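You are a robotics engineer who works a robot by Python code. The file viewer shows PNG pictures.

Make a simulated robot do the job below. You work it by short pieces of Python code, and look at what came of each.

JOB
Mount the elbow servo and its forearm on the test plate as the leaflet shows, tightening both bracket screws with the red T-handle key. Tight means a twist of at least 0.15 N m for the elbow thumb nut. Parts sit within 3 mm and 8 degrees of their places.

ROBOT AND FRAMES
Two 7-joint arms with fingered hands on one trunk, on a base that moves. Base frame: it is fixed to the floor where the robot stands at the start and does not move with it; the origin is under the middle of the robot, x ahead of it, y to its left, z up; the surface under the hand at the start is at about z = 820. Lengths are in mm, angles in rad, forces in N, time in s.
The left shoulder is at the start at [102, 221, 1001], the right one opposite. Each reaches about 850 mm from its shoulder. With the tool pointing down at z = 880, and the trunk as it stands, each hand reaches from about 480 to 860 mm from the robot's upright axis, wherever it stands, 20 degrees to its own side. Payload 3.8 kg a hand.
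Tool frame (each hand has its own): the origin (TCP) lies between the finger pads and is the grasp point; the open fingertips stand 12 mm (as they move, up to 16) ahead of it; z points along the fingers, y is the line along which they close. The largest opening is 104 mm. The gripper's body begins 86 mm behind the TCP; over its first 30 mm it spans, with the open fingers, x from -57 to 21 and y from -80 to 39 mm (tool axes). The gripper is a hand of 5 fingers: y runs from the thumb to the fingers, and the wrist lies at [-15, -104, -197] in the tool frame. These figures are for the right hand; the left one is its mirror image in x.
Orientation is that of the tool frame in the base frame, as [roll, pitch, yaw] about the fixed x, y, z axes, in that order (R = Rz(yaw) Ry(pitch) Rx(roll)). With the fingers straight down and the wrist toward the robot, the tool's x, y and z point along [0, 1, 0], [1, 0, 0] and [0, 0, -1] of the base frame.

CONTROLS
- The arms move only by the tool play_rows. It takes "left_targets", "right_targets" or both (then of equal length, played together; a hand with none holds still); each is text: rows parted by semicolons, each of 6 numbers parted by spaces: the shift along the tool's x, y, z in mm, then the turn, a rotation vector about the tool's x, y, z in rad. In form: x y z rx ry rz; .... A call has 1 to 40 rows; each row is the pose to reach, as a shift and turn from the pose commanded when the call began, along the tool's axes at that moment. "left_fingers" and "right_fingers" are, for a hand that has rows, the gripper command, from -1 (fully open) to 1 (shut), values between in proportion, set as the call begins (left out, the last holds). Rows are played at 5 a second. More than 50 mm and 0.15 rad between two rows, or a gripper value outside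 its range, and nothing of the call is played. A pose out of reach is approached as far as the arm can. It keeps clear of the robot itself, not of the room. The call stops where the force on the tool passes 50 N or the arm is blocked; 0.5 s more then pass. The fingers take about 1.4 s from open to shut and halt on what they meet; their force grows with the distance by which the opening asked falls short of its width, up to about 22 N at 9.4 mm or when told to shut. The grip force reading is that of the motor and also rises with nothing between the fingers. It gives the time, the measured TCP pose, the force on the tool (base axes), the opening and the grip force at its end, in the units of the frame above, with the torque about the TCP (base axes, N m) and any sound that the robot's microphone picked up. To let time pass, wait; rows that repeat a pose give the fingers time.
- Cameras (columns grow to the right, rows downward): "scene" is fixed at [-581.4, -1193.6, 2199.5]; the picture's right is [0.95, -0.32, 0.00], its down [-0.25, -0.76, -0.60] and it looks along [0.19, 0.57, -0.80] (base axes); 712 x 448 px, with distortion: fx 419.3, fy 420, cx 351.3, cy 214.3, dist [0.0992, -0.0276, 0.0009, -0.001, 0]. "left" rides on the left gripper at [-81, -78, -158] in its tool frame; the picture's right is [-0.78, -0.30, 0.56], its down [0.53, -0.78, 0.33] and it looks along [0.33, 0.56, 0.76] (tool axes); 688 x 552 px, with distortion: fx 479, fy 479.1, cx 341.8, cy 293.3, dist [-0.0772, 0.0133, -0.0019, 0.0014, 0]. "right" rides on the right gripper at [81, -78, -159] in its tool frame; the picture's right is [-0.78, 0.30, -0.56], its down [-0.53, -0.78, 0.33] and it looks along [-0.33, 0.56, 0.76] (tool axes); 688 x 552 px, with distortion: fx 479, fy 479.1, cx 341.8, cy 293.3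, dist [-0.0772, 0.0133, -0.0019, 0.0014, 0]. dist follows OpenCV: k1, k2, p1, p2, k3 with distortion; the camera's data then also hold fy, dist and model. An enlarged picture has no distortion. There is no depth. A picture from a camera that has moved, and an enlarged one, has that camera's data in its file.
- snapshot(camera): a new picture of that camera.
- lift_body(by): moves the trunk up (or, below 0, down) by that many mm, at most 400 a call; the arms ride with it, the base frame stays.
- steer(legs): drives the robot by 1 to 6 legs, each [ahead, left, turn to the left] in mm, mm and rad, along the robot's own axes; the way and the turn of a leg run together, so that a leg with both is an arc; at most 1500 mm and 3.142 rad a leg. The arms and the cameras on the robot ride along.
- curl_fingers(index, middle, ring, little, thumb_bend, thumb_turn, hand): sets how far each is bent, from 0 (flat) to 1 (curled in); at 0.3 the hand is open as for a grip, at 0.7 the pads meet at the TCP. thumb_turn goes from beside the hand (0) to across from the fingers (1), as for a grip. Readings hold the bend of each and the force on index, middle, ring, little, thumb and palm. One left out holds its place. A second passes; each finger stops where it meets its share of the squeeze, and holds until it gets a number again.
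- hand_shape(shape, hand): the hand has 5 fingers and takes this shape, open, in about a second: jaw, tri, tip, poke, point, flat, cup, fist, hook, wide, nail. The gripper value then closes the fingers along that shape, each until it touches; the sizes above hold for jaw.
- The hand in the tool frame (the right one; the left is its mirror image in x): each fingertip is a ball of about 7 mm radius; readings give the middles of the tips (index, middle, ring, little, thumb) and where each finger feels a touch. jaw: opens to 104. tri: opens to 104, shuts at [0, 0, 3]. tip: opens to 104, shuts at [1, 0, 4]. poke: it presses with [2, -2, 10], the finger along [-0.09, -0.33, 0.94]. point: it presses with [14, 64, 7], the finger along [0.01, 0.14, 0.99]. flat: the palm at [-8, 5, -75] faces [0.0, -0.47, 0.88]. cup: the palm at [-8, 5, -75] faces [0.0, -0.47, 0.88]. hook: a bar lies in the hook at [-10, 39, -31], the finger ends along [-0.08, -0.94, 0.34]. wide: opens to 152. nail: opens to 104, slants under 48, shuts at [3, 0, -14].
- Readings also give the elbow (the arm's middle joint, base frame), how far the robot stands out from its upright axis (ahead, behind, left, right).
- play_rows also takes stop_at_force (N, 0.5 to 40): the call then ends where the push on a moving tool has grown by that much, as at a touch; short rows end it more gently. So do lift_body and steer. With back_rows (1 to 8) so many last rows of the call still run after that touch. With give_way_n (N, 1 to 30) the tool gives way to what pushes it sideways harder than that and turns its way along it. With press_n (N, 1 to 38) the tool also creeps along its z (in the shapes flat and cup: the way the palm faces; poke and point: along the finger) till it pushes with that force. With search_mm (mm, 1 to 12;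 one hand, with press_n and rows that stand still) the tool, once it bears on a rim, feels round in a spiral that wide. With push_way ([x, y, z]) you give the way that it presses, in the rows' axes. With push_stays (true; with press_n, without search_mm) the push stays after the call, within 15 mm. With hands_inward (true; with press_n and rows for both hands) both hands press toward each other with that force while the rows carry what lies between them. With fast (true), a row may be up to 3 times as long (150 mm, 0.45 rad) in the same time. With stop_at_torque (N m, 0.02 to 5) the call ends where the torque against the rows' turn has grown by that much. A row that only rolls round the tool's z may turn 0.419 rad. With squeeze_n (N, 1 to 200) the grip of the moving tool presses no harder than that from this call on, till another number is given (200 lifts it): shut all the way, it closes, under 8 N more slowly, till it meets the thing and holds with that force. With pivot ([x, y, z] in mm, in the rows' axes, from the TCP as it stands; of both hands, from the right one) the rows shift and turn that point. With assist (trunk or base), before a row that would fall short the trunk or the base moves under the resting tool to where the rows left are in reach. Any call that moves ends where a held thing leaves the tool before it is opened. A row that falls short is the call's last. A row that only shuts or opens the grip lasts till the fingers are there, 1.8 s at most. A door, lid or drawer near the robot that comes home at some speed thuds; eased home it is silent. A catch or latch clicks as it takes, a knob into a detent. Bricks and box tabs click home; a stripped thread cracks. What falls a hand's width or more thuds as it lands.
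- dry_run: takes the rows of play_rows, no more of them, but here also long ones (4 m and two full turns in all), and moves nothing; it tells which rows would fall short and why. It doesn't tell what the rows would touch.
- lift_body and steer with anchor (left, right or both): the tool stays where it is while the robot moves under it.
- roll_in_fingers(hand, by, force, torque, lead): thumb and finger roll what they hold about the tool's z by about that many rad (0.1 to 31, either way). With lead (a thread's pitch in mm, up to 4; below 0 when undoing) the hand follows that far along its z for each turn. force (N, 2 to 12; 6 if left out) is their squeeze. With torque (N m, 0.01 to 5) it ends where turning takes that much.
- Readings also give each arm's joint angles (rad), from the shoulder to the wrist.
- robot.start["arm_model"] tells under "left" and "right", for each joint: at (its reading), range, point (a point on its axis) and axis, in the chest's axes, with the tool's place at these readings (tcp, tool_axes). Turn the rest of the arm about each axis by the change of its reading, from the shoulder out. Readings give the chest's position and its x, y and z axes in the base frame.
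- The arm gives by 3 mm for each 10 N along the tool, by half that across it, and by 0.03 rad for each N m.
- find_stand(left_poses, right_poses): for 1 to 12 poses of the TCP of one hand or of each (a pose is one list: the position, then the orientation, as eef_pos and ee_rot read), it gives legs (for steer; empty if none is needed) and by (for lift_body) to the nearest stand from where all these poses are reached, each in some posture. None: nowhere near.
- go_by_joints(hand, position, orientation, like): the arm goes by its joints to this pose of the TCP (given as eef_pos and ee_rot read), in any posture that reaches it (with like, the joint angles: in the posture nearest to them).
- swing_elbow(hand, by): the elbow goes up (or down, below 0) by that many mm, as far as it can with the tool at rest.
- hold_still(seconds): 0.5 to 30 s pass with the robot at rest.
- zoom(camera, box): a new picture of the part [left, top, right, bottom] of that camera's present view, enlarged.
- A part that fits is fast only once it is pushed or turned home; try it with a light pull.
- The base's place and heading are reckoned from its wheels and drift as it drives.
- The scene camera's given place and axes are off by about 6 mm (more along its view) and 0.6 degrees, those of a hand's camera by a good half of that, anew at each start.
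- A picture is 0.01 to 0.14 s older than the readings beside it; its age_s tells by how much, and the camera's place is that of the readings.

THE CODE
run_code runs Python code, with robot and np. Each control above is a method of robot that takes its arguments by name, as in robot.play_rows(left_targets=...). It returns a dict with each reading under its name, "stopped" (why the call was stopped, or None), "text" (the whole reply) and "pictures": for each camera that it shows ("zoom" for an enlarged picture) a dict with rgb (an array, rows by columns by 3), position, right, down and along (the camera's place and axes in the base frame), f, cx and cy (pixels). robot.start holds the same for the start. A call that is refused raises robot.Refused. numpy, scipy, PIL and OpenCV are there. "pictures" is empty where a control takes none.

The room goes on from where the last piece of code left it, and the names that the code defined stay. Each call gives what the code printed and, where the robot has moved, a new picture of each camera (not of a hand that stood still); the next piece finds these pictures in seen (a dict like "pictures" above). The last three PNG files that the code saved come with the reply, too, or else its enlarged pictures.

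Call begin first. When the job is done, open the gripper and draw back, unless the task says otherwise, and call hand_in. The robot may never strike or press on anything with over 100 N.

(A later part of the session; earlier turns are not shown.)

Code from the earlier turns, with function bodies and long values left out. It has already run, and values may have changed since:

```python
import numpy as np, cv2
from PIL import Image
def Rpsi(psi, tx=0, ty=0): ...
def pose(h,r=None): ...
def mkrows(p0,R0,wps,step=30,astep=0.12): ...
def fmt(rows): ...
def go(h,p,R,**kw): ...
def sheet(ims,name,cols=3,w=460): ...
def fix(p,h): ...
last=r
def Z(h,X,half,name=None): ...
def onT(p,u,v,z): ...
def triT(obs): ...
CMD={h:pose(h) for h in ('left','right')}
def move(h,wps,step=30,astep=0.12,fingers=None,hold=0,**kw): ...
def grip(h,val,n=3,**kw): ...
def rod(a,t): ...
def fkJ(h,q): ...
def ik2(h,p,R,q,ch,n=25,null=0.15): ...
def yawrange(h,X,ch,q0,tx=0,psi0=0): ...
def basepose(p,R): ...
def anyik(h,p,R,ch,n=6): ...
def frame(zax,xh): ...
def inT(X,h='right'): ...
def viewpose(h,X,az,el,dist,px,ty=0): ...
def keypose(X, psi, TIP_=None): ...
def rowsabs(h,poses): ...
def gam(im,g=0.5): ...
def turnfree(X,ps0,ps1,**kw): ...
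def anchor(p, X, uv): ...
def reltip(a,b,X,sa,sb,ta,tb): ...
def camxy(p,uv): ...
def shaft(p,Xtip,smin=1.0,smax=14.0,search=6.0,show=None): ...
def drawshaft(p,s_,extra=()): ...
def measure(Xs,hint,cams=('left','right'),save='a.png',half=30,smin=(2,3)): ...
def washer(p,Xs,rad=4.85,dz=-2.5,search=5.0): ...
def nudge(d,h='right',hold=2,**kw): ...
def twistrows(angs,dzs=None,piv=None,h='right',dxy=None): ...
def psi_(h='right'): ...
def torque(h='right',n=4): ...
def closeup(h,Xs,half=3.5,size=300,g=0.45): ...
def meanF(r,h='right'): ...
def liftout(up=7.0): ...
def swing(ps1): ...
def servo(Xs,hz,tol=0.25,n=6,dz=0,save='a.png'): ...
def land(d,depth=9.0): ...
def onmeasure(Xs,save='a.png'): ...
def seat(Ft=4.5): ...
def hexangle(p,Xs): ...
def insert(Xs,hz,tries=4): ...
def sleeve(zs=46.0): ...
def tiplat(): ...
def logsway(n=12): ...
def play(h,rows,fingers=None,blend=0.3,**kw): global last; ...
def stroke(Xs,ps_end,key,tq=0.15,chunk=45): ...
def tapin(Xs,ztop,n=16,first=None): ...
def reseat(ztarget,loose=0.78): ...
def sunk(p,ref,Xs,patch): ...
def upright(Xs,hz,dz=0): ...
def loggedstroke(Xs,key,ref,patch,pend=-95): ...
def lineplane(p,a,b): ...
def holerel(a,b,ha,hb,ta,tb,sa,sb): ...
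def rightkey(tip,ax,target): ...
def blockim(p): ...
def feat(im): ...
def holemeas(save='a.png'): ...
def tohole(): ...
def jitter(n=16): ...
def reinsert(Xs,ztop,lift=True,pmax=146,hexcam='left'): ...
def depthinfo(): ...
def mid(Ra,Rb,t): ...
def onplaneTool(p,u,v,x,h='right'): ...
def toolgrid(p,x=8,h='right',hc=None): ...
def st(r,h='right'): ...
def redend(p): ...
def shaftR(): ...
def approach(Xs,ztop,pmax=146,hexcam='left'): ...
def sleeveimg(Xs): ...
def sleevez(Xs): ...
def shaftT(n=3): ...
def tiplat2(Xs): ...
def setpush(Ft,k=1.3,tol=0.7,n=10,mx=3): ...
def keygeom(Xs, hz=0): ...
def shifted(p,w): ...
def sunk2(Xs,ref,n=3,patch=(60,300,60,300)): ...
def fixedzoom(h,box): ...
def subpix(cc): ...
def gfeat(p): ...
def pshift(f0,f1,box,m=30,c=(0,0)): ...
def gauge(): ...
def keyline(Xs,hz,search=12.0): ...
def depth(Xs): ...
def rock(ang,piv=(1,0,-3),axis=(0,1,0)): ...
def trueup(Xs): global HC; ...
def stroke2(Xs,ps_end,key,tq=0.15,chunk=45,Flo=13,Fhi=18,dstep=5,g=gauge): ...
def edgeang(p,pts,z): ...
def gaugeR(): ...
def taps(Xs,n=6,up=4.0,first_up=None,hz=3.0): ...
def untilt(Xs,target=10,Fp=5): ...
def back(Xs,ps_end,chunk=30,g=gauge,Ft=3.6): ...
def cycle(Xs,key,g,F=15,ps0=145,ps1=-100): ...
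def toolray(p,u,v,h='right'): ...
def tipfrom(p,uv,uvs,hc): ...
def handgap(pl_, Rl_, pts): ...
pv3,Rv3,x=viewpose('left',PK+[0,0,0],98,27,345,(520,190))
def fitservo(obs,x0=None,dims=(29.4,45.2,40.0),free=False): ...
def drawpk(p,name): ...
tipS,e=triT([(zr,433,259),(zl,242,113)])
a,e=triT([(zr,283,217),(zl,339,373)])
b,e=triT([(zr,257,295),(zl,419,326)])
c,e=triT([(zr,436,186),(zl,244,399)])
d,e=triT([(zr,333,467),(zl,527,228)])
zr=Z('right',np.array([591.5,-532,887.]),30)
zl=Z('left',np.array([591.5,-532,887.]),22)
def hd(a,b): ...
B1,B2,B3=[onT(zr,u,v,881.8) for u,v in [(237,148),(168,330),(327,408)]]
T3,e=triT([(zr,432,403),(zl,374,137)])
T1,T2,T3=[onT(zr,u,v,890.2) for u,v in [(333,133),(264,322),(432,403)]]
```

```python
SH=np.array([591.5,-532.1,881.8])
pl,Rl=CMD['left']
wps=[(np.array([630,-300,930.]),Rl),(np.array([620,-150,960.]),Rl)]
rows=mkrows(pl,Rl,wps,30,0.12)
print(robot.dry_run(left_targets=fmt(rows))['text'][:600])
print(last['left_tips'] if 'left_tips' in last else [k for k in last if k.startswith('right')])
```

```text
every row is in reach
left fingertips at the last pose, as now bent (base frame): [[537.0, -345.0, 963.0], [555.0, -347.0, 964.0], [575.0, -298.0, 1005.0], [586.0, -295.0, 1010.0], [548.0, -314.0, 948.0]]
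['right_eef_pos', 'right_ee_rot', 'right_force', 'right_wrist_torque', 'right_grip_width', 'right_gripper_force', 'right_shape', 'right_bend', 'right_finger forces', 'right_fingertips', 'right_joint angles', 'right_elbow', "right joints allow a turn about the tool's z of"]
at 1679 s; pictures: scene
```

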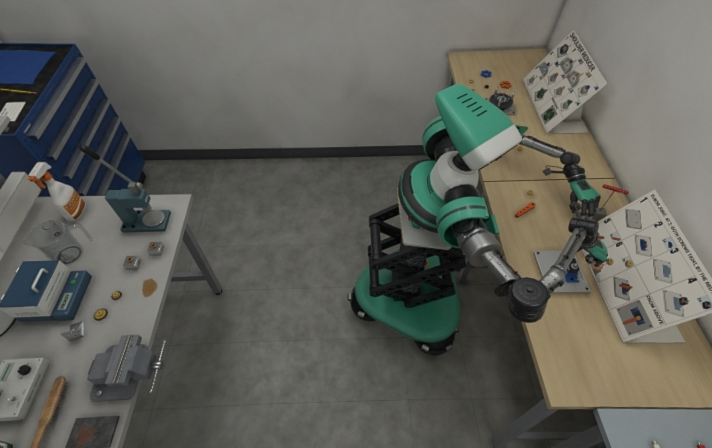

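```python
r=move('left',wps,step=30); print(pose('left')[0]); print(last['right_fingertips'])
FA=np.array([520,-225,826.])
for az,el,dist in [(90,60,300),(120,65,300),(60,60,300),(150,65,300),(90,50,300),(60,45,320)]:
    p,R,x=viewpose('left',FA,az,el,dist,(420,230))
    rows=mkrows(*CMD['left'],[(p,R)],30,0.12)
    t=robot.dry_run(left_targets=fmt(rows))['text']
    print(az,el,p,x,t[:150].replace('\n',' '))
```

```text
[ 621.45 -150.09  959.1 ]
[[9.2, 31.5, 4.2], [-9.4, 32.2, 3.8], [-24.4, -8.1, -55.1], [-36.6, -8.4, -62.2], [-0.1, -33.1, 3.3]]
90 60 [ 583.02 -149.2   917.82] [-105.55    7.97] every row is in reach left fingertips at the last pose, as now bent (base frame): [[495.0, -325.0, 910.0], [510.0, -336.0, 911.0], [532.0, -331.0, 974
120 65 [ 543.38 -137.39  925.63] [-78.49  13.2 ] every row is in reach left fingertips at the last pose, as now bent (base frame): [[467.0, -308.0, 917.0], [485.0, -311.0, 917.0], [502.0, -302.0, 981
60 60 [ 612.48 -190.87  917.82] [-135.55    7.97] every row is in reach left fingertips at the last pose, as now bent (base frame): [[509.0, -364.0, 910.0], [516.0, -381.0, 911.0], [538.0, -387.0, 974
150 65 [ 496.45 -137.44  925.63] [-48.49  13.2 ] every row is in reach left fingertips at the last pose, as now bent (base frame): [[431.0, -297.0, 916.0], [448.0, -291.0, 917.0], [458.0, -275.0, 981
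90 50 [ 581.37 -130.85  900.28] [-102.04   -2.32] every row is in reach left fingertips at the last pose, as now bent (base frame): [[499.0, -309.0, 896.0], [515.0, -319.0, 897.0], [542.0, -302.0, 956
60 45 [ 630.35 -155.3   904.8 ] [-130.93   -7.42] every row is in reach left fingertips at the last pose, as now bent (base frame): [[535.0, -338.0, 902.0], [544.0, -354.0, 903.0], [580.0, -350.0, 959
at 1681 s; pictures: scene, left
```

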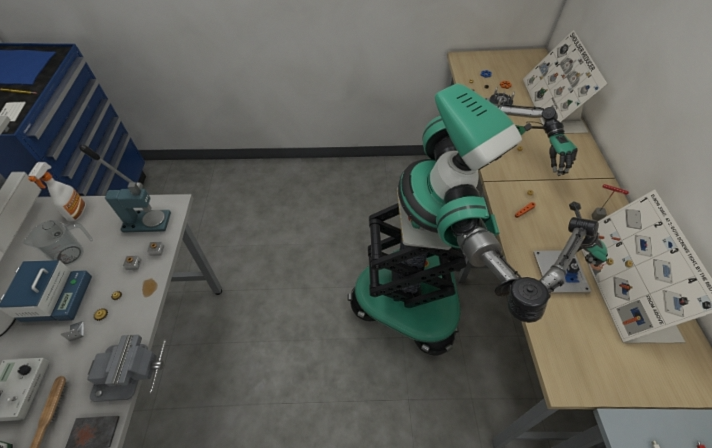

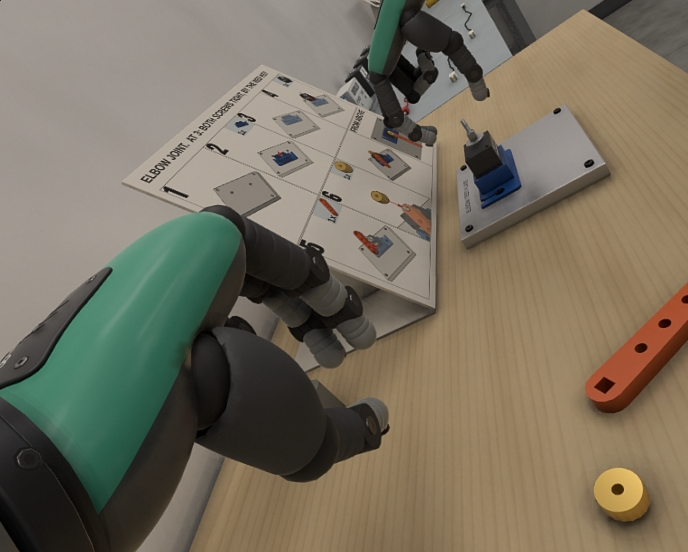

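```python
l0=fix(seen['left'],'left') if False else fix(robot.snapshot(camera='left')['pictures']['left'],'left')
zA0=Z('left',np.array([550,-210,830.]),45); zN0=Z('left',np.array([560,-150,828.]),45)
p,R,x=viewpose('left',FA,120,65,300,(480,260))
print(p,x)
r=go('left',p,R,hold=2)
zF=Z('left',np.array([512,-236,828.]),110,'a.png')
zN=Z('left',np.array([560,-150,828.]),45)
sheet([zA0['rgb'],zN0['rgb']],'b.png',2,688); Image.fromarray(zN['rgb']).save('c.png')
```

```text
[ 553.63 -144.79  932.34] [-69.58   5.57]
at 1683 s; pictures: scene, left, a.png, b.png, c.png
```

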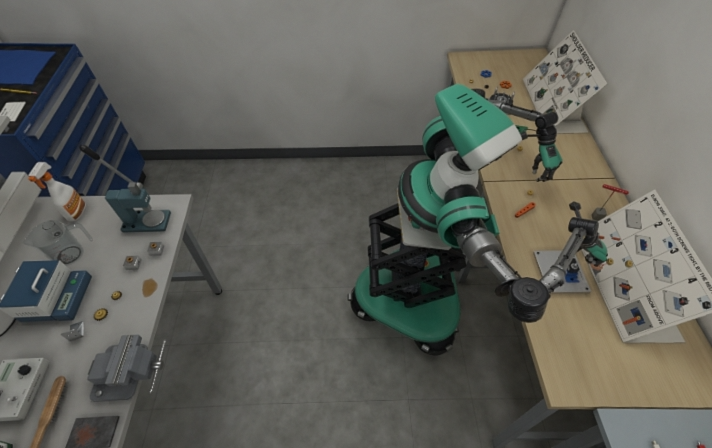

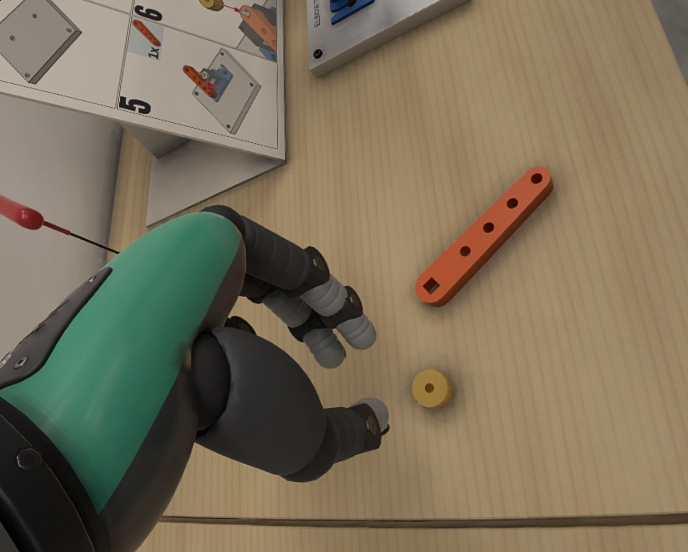

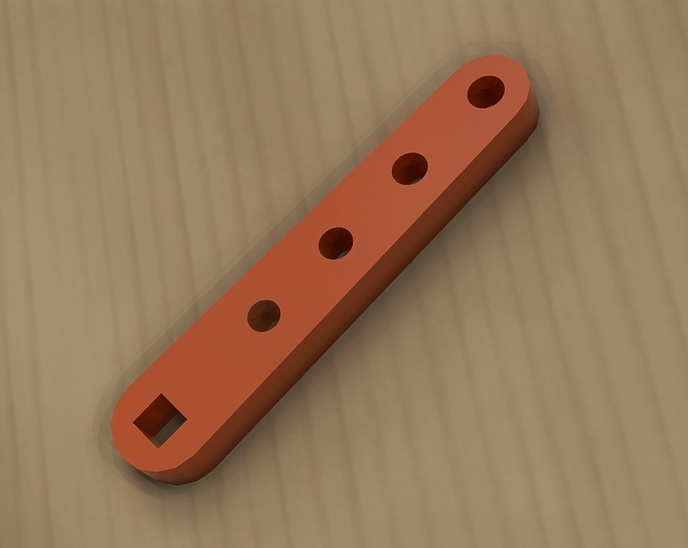

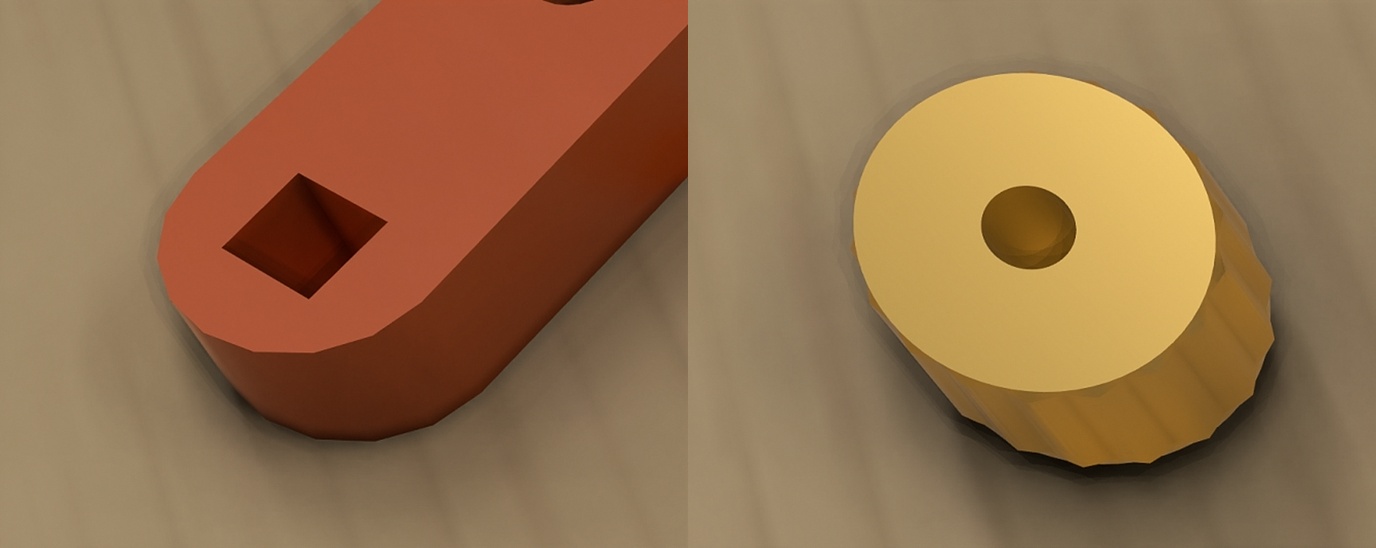

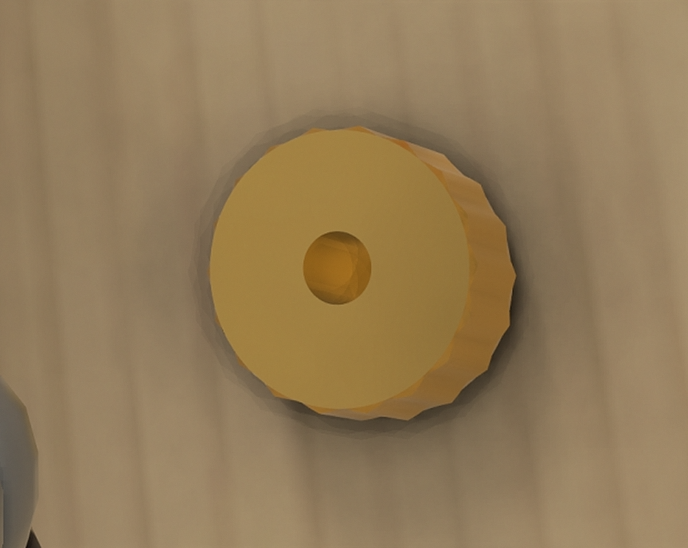

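```python
cs=[triT([(zA0,*a),(zF,*b)]) for a,b in [((299,173),(161,393)),((387,222),(187,418)),((309,298),(159,448)),((222,248),(133,423))]]
for c in cs: print(c)
print('nut',triT([(zN0,1028-688,227),(zN,337,268)]))
for z in (832,):
    H4=[onT(zF,*q,z) for q in [(161,393),(187,418),(159,448),(133,423)]]
    Hc=np.mean(H4,0); print(Hc,[hd(H4[i],H4[(i+1)%4]) for i in range(4)])
    hs=[onT(zF,*q,z) for q in [(263,315),(335,243),(409,168),(485,91)]]
    print(hs,[hd(h,Hc) for h in hs])
    ax=(Hc-hs[-1]); ax/=np.linalg.norm(ax); nx=np.array([-ax[1],ax[0],0])
    for q in [(120,397),(466,65),(208,445),(527,107),(126,458),(513,60)]:
        X=onT(zF,*q,z)-Hc; print(q,round(X@ax,1),round(X@nx,1))
# thickness from vertical edge
a=onT(zA0,313,353,832); 
for z in (818,819,820,821,822): print(z,onT(zA0,375,441,z)-a)
zH=Z('left',Hc,28,'a.png')
```

```text
(array([ 549.97, -218.74,  831.71]), [0.03, 0.03])
(array([ 545.23, -212.24,  831.17]), [0.03, 0.03])
(array([ 552.02, -207.18,  831.31]), [0.17, 0.17])
(array([ 556.88, -213.66,  831.8 ]), [0.15, 0.15])
nut (array([ 557.95, -149.48,  834.28]), [0.04, 0.04])
[ 550.75 -212.72  832.  ] [(126.3, 8.3), (37.1, 8.38), (-52.8, 8.35), (-143.2, 8.51)]
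[array([ 526.53, -229.99,  832.  ]), array([ 510.24, -241.29,  832.  ]), array([ 493.94, -252.79,  832.  ]), array([ 477.67, -264.26,  832.  ])] [(35.5, 29.74), (35.2, 49.57), (35.2, 69.52), (35.2, 89.43)]
(120, 397) 2.5 -10.6
(466, 65) -91.4 -7.0
(208, 445) -3.5 11.6
(527, 107) -91.4 8.7
(126, 458) 10.5 0.5
(513, 60) -97.0 -0.4
818 [  0.29  -1.53 -14.  ]
819 [  0.12  -0.79 -13.  ]
820 [ -0.06  -0.05 -12.  ]
821 [ -0.24   0.7  -11.  ]
822 [ -0.42   1.44 -10.  ]
at 1683 s; pictures: a.png
```

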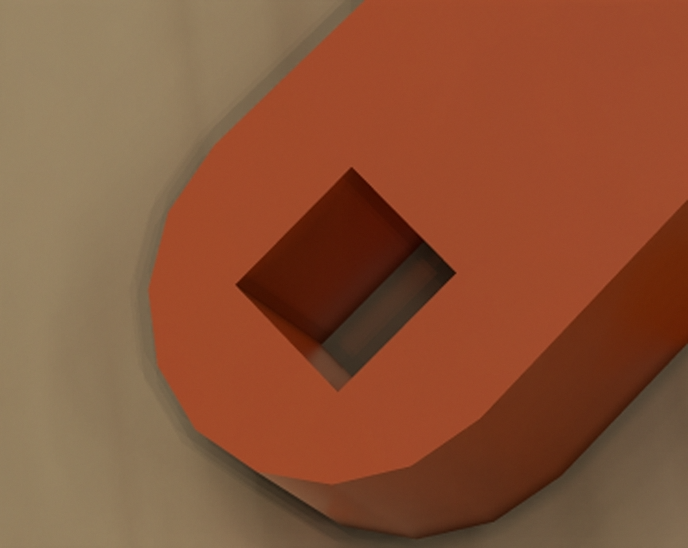

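```python
HUB=np.array([550.8,-212.7,832.]); NUT=np.array([558,-149.5,834.])
axF=np.array([np.cos(np.radians(35.2)),np.sin(np.radians(35.2)),0])
G=HUB-36*axF; RG=Rpsi(125.2); print(G)
pr,Rr=CMD['right']
wps=[(np.array([580,-520,960.]),Rpsi(0)),(np.array([560,-430,960.]),Rpsi(62)),(G+[0,0,110],RG),(G,RG)]
rows=mkrows(pr,Rr,wps,40,0.14); print(len(rows))
print(robot.dry_run(right_targets=fmt(rows))['text'][:700])
for az,el,dist in [(75,35,360),(65,35,360),(55,35,360),(85,35,360)]:
    p,R,x=viewpose('left',G,az,el,dist,(450,230))
    rows=mkrows(*CMD['left'],[(p,R)],30,0.12)
    t=robot.dry_run(left_targets=fmt(rows))['text']
    print(az,el,p,x,'wrist',p+R@[15,-104,-197],t[:80].replace('\n',' '))
```

```text
[ 521.38 -233.45  832.  ]
20
every row is in reach
right fingertips at the last pose, as now bent (base frame): [[410.0, -351.0, 828.0], [428.0, -346.0, 828.0], [455.0, -378.0, 887.0], [465.0, -375.0, 894.0], [439.0, -410.0, 829.0]]
75 35 [627.62 -95.64 915.27] [-110.99  -19.8 ] wrist [ 700.58   52.63 1065.41] every row is in reach left fingertips at the last pose, as now bent (base frame)
65 35 [ 649.94 -116.18  915.27] [-120.99  -19.8 ] wrist [ 747.54   17.17 1065.41] every row is in reach left fingertips at the last pose, as now bent (base frame)
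55 35 [543.09 -91.57 960.89] [60.99 89.91] wrist [ 625.42   87.84 1065.2 ] every row is in reach left fingertips at the last pose, as now bent (base frame)
85 35 [602.08 -79.29 915.27] [-100.99  -19.8 ] wrist [ 648.18   79.4  1065.41] every row is in reach left fingertips at the last pose, as now bent (base frame)
at 1683 s; pictures: scene
```

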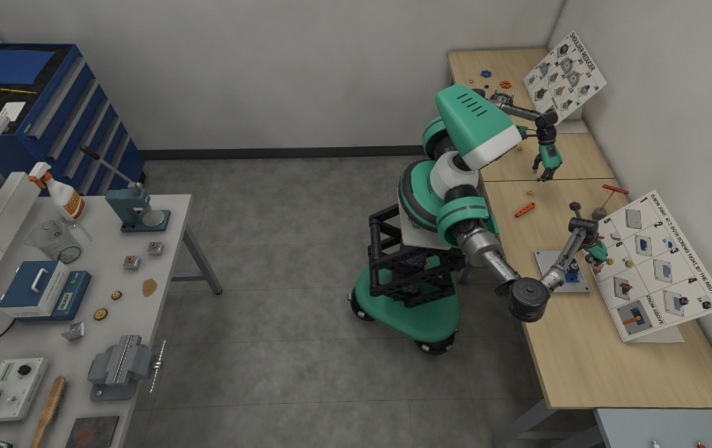

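```python
p,R,x=viewpose('left',G,75,35,360,(450,230))
r=go('left',p,R,hold=1)
wps=[(np.array([580,-520,960.]),Rpsi(0)),(np.array([560,-430,960.]),Rpsi(62)),(G+[0,0,110],RG),(G+[0,0,45],RG)]
r=move('right',wps,step=35,astep=0.13,fingers=0.25,hold=2); print(pose('right'),r['right_grip_width'],r['right_fingertips'])
zr=Z('right',G,170,'a.png')
```

```text
(array([ 521.87, -233.26,  875.8 ]), array([[-0.82, -0.58,  0.  ],
       [-0.58,  0.82, -0.  ],
       [ 0.  , -0.  , -1.  ]])) 37.7 [[8.9, 26.5, 4.0], [-8.9, 26.1, 3.1], [-24.5, -8.2, -55.9], [-36.7, -8.8, -61.5], [0.1, -28.3, 3.5]]
at 1690 s; pictures: scene, right, left, a.png
```

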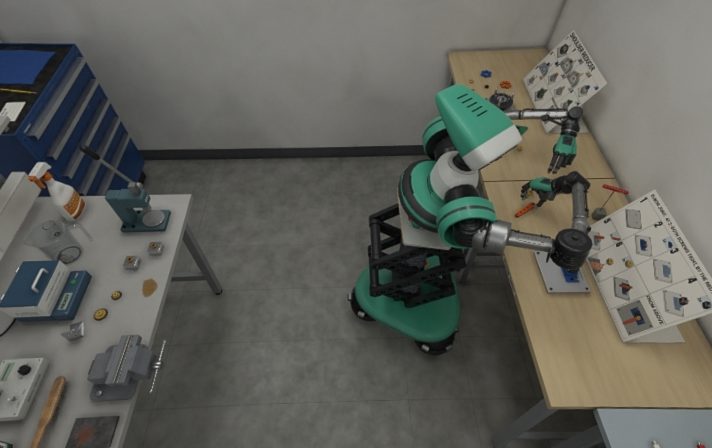

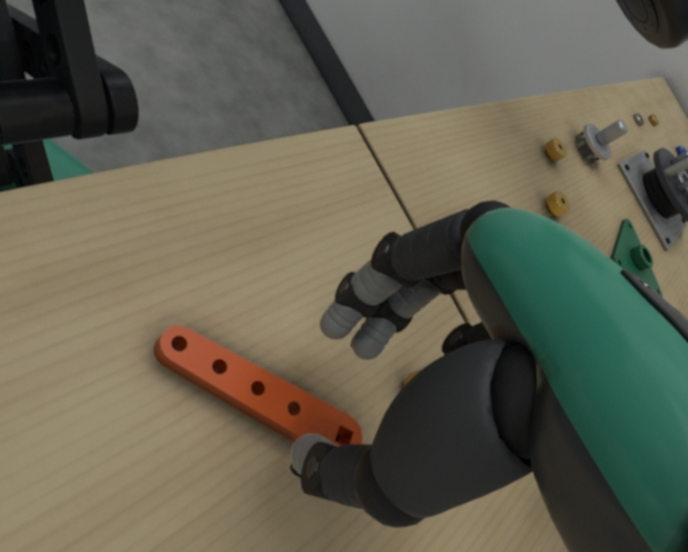

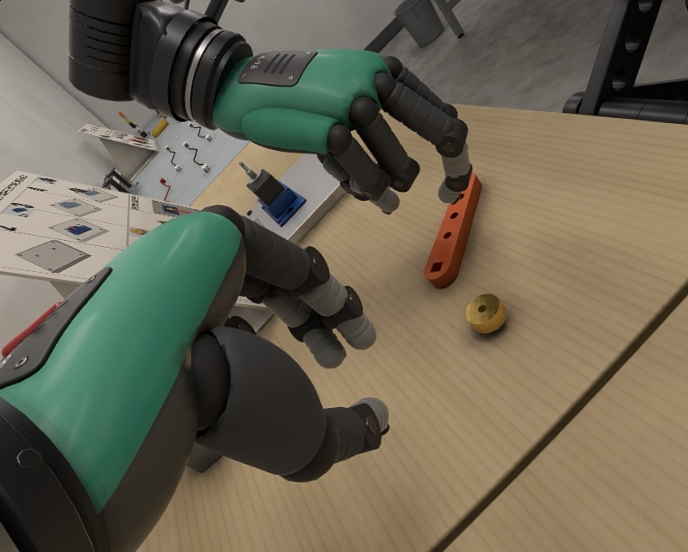

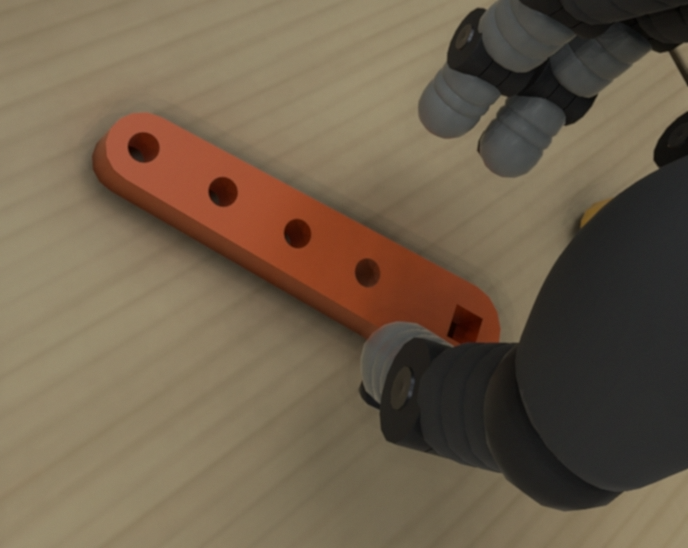

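```python
hp=[(143,147),(223,191),(297,233),(367,272)]
hs=[onT(zr,*q,832) for q in hp]
print(hs,hd(hs[0],hs[-1]))
print([inT(h) for h in hs])
print([np.linalg.norm(hs[i+1]-hs[i]) for i in range(3)])
```

```text
[array([ 475.94, -264.77,  832.  ]), array([ 492.24, -253.13,  832.  ]), array([ 508.59, -241.79,  832.  ]), array([ 524.88, -230.3 ,  832.  ])] (35.2, 59.86)
[array([55.69,  0.91, 43.8 ]), array([35.66,  1.  , 43.8 ]), array([15.77,  0.82, 43.8 ]), array([-4.16,  0.8 , 43.8 ])]
[np.float64(20.028774311340015), np.float64(19.89135104247819), np.float64(19.938751094847852)]
at 1690 s; pictures: none, as the robot has not moved
```

```python
hubR=hs[-1]+30*axF; G=hubR-36*axF; print(G)
r=go('right',np.r_[G[:2],838],RG,step=12,hold=2,fingers=0.38,blend=0); print(pose('right')[0])
r=nudge([0,0,-10],step=1,hold=1,stop_at_force=2); print(r['stopped'],pose('right')[0],r['right_grip_width'],r['right_fingertips']); st(r)
zl=Z('left',G,70,'a.png'); zr=Z('right',G,170,'b.png')
```

```text
[ 519.98 -233.76  832.  ]
[ 520.37 -234.15  837.5 ]
stopped in row 9 (right hand): the force on the tool changed by as much as was asked; the commanded pose now lies on the row's line, as far along as the tool got [ 521.7  -234.05  831.6 ] 32.5 [[7.6, 23.1, 3.9], [-9.3, 22.6, 4.0], [-25.4, -6.5, -55.3], [-36.5, -7.2, -62.0], [0.5, -24.3, 2.8]]
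[0.58, 0.58, 0.95, 0.96, 0.58, 1.0] [0.3, 0.0, 0.0, 0.0, 1.0, 0.0] F [ 0.15 -0.48  1.  ] [None, None, None, None, [3.6, -27.7, 11.7]]
at 1693 s; pictures: scene, right, a.png, b.png
```

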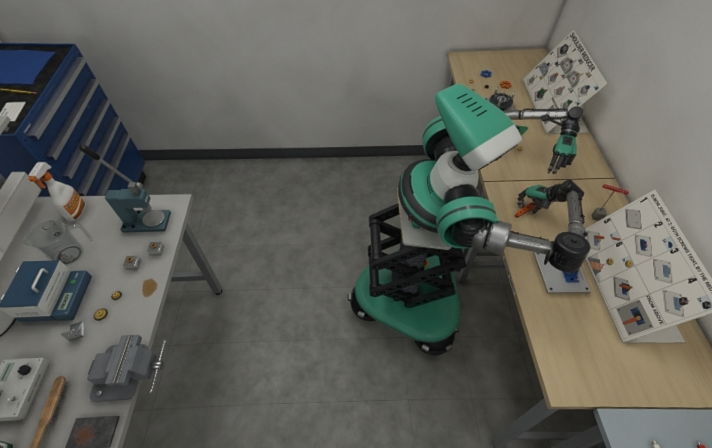

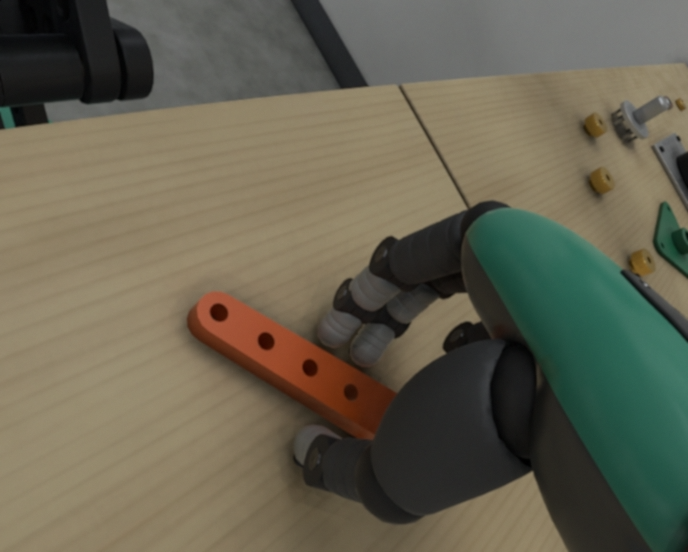

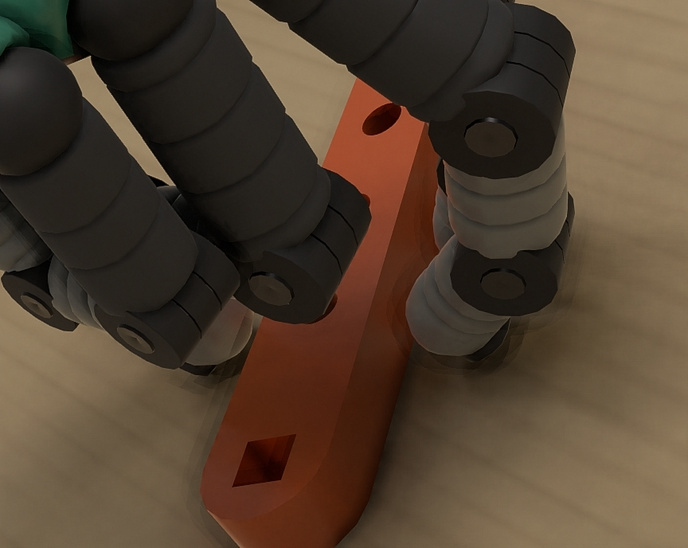

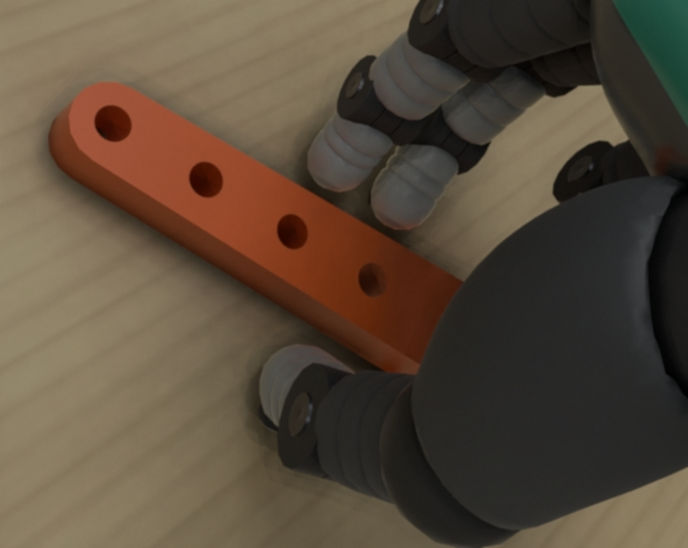

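```python
hs=[onT(zr,*q,832) for q in [(113,123),(206,179),(292,231),(371,279)]]
print([inT(h) for h in hs])
CMD['right']=(CMD['right'][0],CMD['right'][1])
r=go('right',np.r_[G[:2],832.6],RG,hold=2,blend=0); print(pose('right')[0]); st(r)
for v in (0.56,0.64,0.71,0.78):
    r=grip('right',v,n=4,blend=0); print(v,r['right_grip_width']); st(r)
zl=Z('left',G,70,'a.png'); zr=Z('right',G,170,'b.png')
```

```text
[array([54.25,  2.15, -0.41]), array([34.36,  2.17, -0.41]), array([14.48,  2.14, -0.41]), array([-5.18,  2.08, -0.41])]
short by 2.6 mm 0.2 deg
[ 517.98 -235.21  831.7 ]
[0.58, 0.58, 0.95, 0.96, 0.58, 1.0] [0.1, 0.1, 0.0, 0.0, 0.0, 0.0] F [-0.17  0.18  0.11] None
0.56 21.9
[0.61, 0.61, 0.95, 0.96, 0.61, 1.0] [0.0, 0.0, 0.0, 0.1, 0.0, 0.0] F [-0.06  0.17 -0.08] None
0.64 20.1
[0.64, 0.64, 0.99, 1.0, 0.62, 1.0] [1.5, 1.4, 0.0, 0.1, 3.1, 0.0] F [ 0.06  0.06 -0.04] [[7.7, 10.1, 4.0], [-9.0, 9.7, 3.3], None, None, [-1.1, -9.9, 2.3]]
0.71 16.6
[0.64, 0.64, 1.0, 1.0, 0.64, 1.0] [2.8, 2.9, 0.0, 0.0, 5.4, 0.1] F [-0.03 -0.1   0.09] [[7.7, 9.2, 4.4], [-9.3, 10.3, 3.9], None, None, [0.2, -10.1, 3.4]]
0.78 16.0
[0.65, 0.64, 1.0, 1.0, 0.64, 1.0] [5.8, 5.4, 0.1, 0.0, 11.1, 0.0] F [-0.02  0.09  0.76] [[8.9, 9.8, 3.0], [-9.4, 10.4, 4.3], None, None, [0.3, -10.1, 3.3]]
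at 1700 s; pictures: scene, right, a.png, b.png
```

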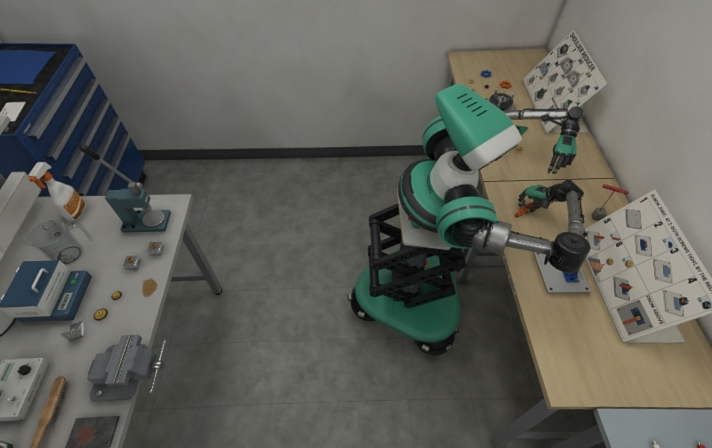

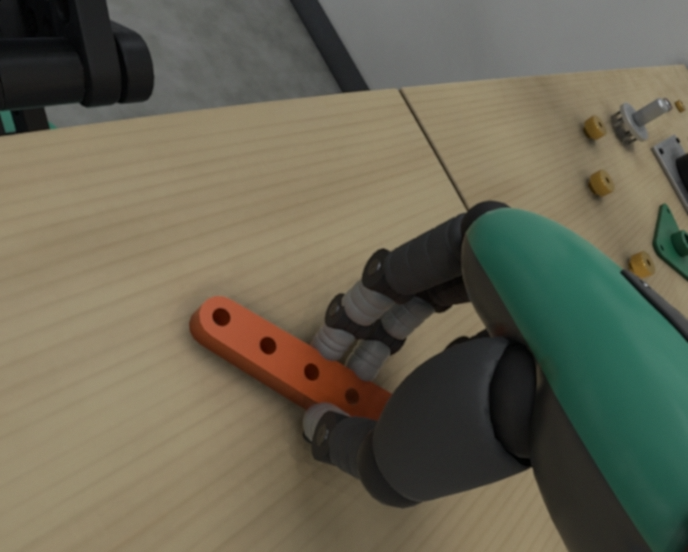

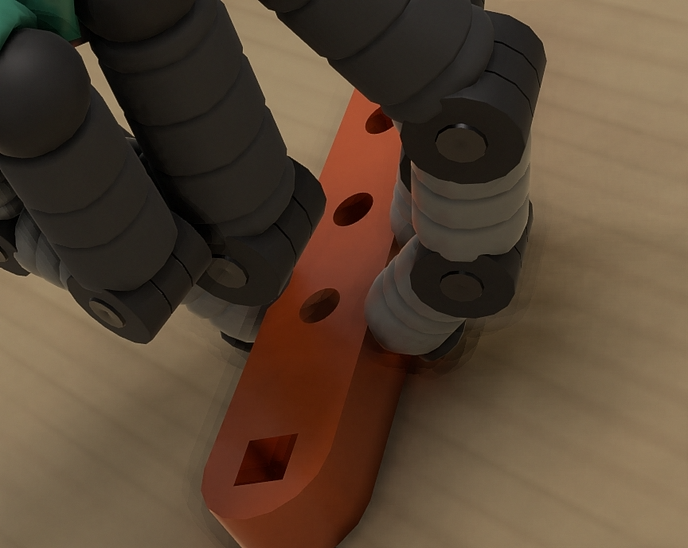

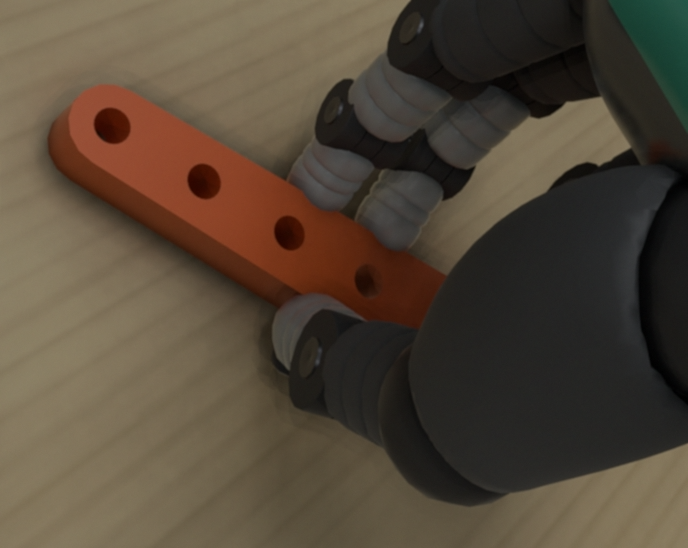

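```python
FB=[180,270,400,446]
ref=fixedzoom('right',FB); refpose=pose('right')
r=nudge([0,0,15],step=3,hold=3); st(r); print(r['right_grip_width'])
z1=fixedzoom('right',FB)
zl=Z('left',G+[0,0,15],70,'a.png')
sheet([ref['rgb'],z1['rgb']],'b.png',2,688)
Image.fromarray(np.clip(128+2*(z1['rgb'].astype(int)-ref['rgb']),0,255).astype(np.uint8)).save('c.png')
```

```text
[0.64, 0.64, 1.0, 1.0, 0.64, 1.0] [4.4, 4.0, 0.1, 0.1, 8.4, 0.0] F [ 0.2  -0.28 -0.21] [[9.1, 8.9, 4.0], [-9.0, 10.1, 3.7], None, None, [-1.4, -9.8, 3.4]]
14.8
at 1702 s; pictures: scene, right, a.png, b.png, c.png
```

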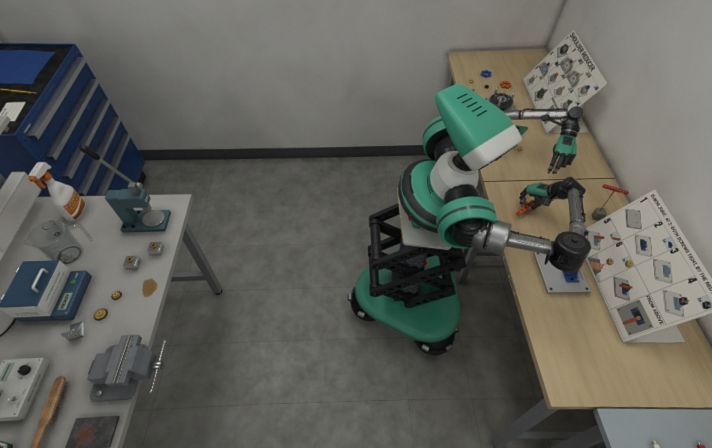

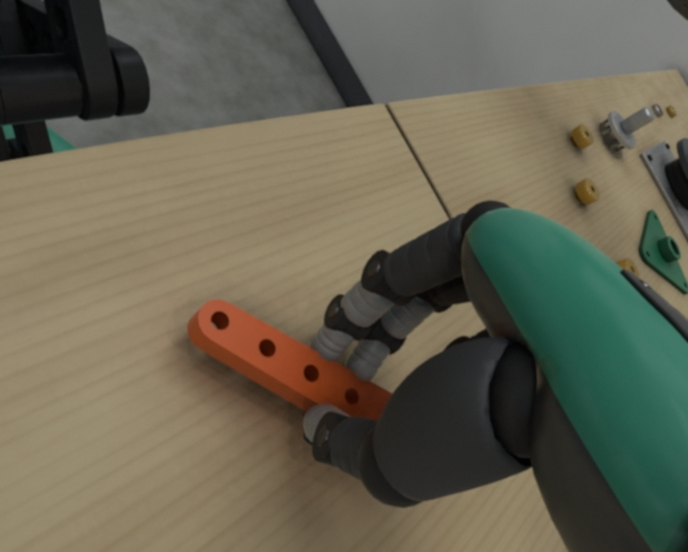

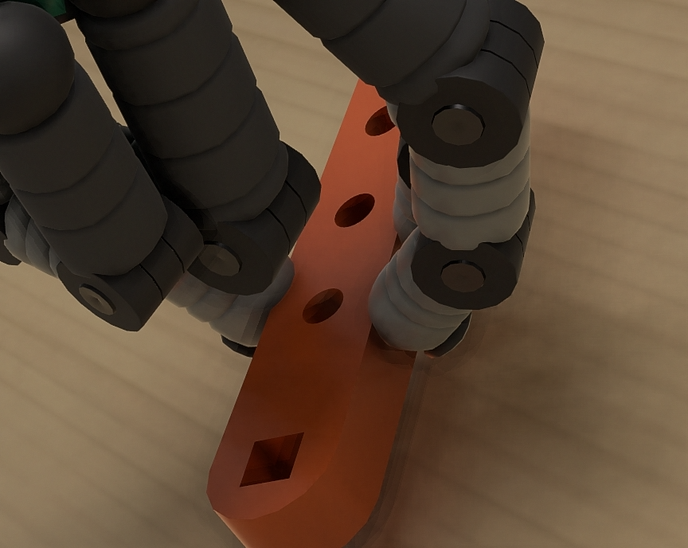

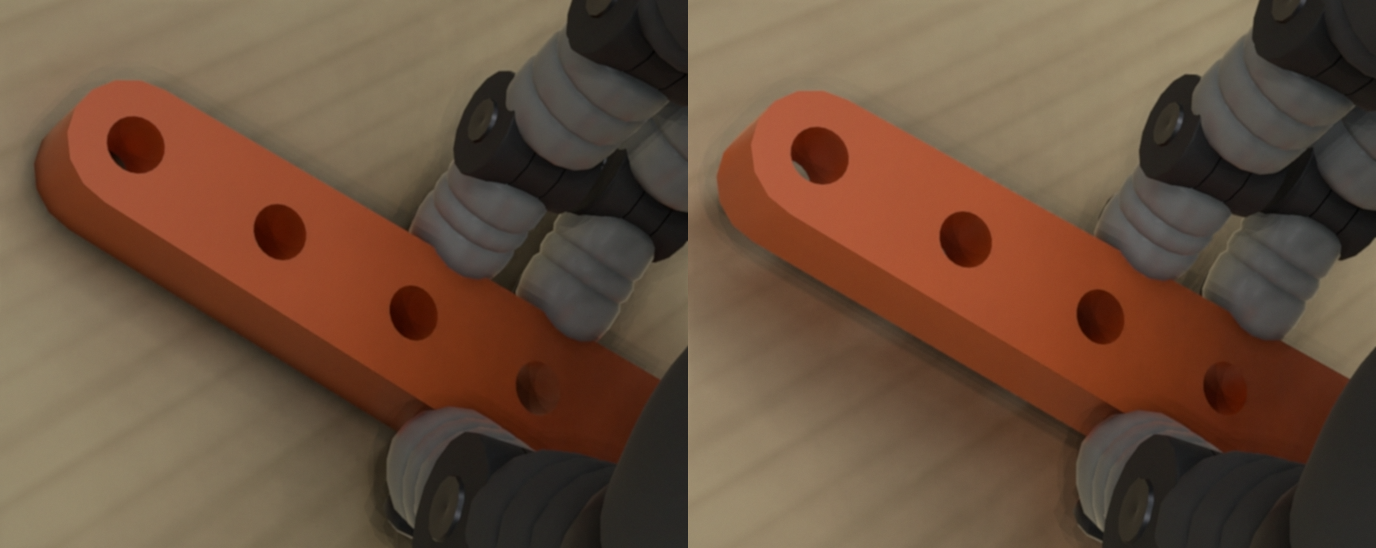

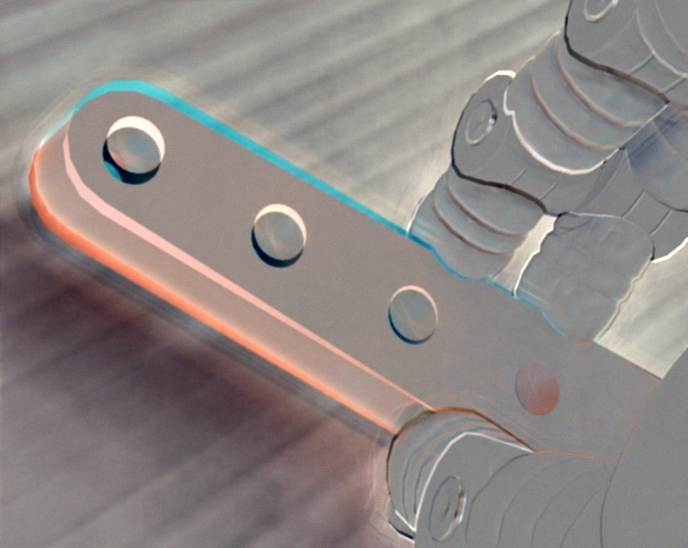

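```python
RP=Rpsi(91.3); PP=np.array([555.5,-532.9,932.])
p0=CMD['right'][0]
wps=[(np.r_[p0[:2],935],RG),(np.array([545,-400,938.]),Rpsi(105)),(PP,RP)]
r=move('right',wps,step=15,astep=0.06,hold=2); st(r); print(pose('right'),r['right_grip_width'])
wl=[(np.array([620,-150,960.]),Rv3),(np.array([650,-281,921.]),Rv3),(pv3+[-8,14,6],Rv3)]
r=move('left',wl,step=30,hold=2); print(pose('left')[0])
z1=fixedzoom('right',FB); Image.fromarray(z1['rgb']).save('b.png')
zl=Z('left',SH+[-15,0,25],85,'a.png')
```

```text
[0.64, 0.64, 1.0, 1.0, 0.64, 1.0] [3.4, 3.5, 0.0, 0.1, 6.9, 0.1] F [-0.38 -0.3  -0.46] [[8.1, 8.9, 4.3], [-8.6, 10.3, 4.6], None, None, [-0.3, -10.9, 2.8]]
(array([ 553.59, -533.83,  932.1 ]), array([[-1.  , -0.03,  0.  ],
       [-0.03,  1.  ,  0.  ],
       [-0.  ,  0.  , -1.  ]])) 14.4
[ 650.96 -328.59  915.4 ]
at 1711 s; pictures: scene, right, left, b.png, a.png
```

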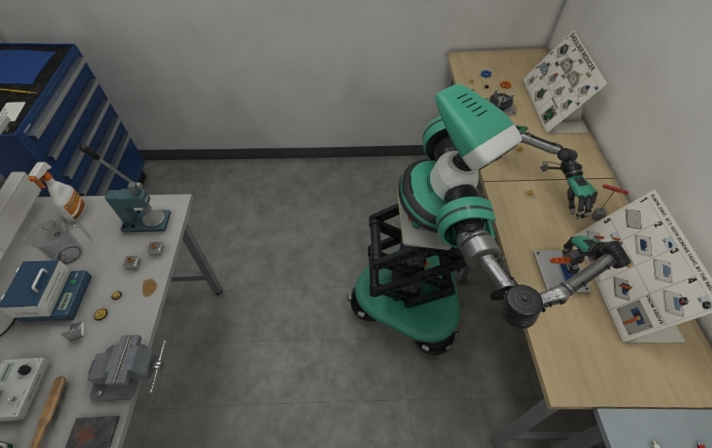

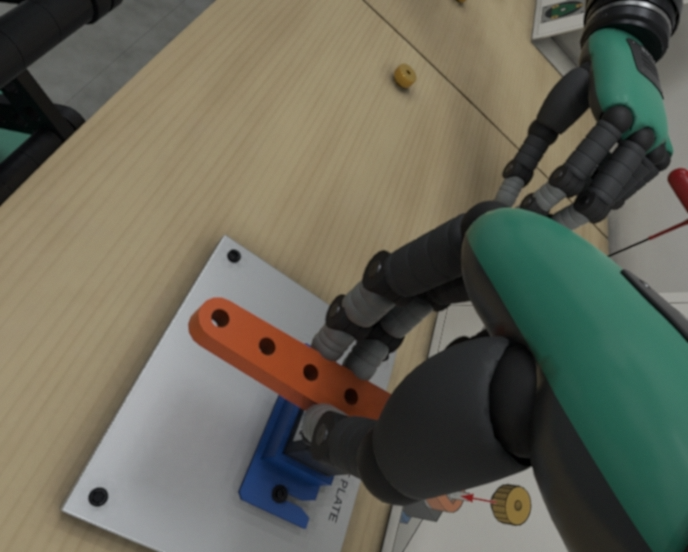

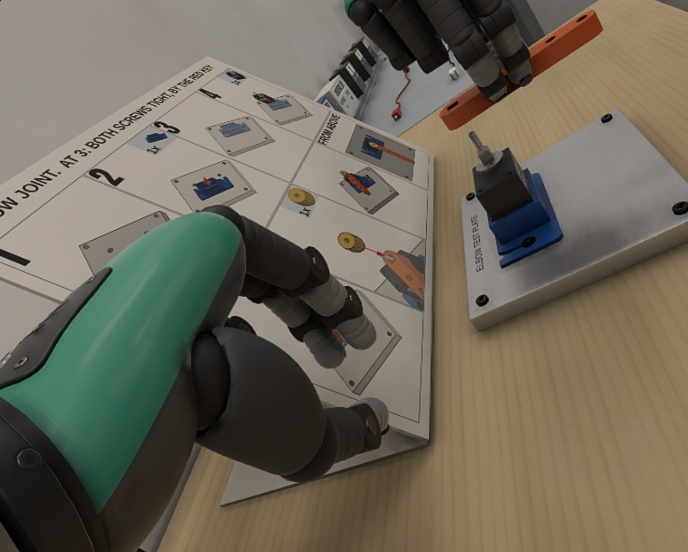

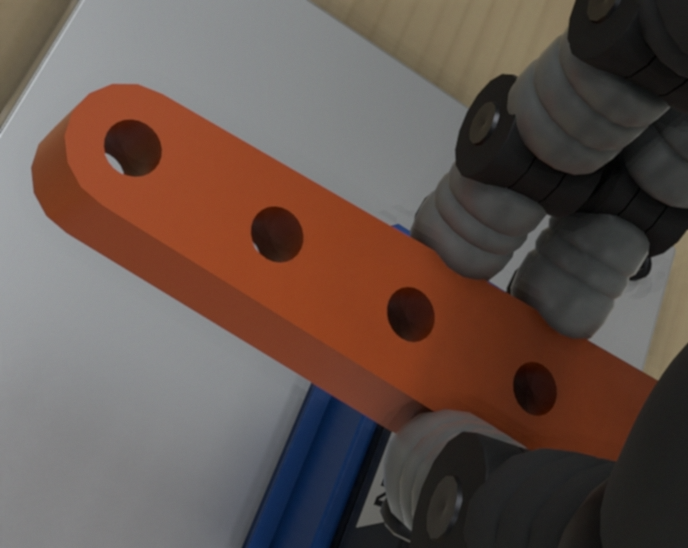

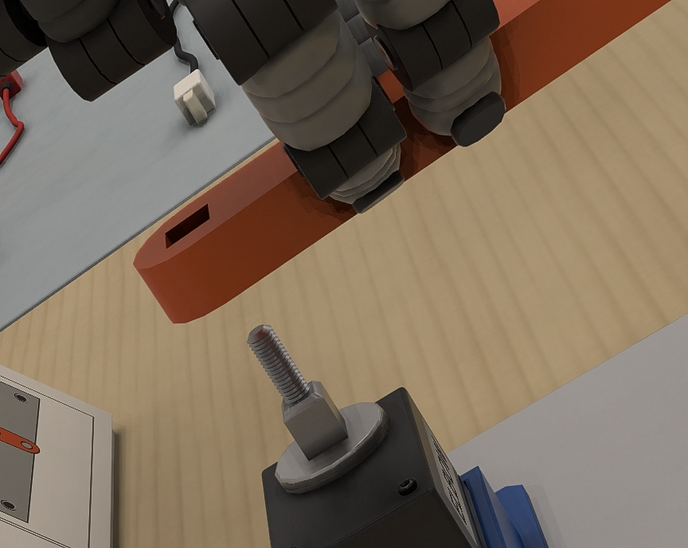

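```python
zl=Z('left',np.array([548,-533,925.]),100); Image.fromarray(gam(zl['rgb'])).save('a.png')
zl2=Z('left',np.array([588,-533,917.]),40); Image.fromarray(gam(zl2['rgb'])).save('b.png')
zr=fixedzoom('right',FB); Image.fromarray(gam(zr['rgb'])).save('c.png')
```

```text
at 1711 s; pictures: a.png, b.png, c.png
```

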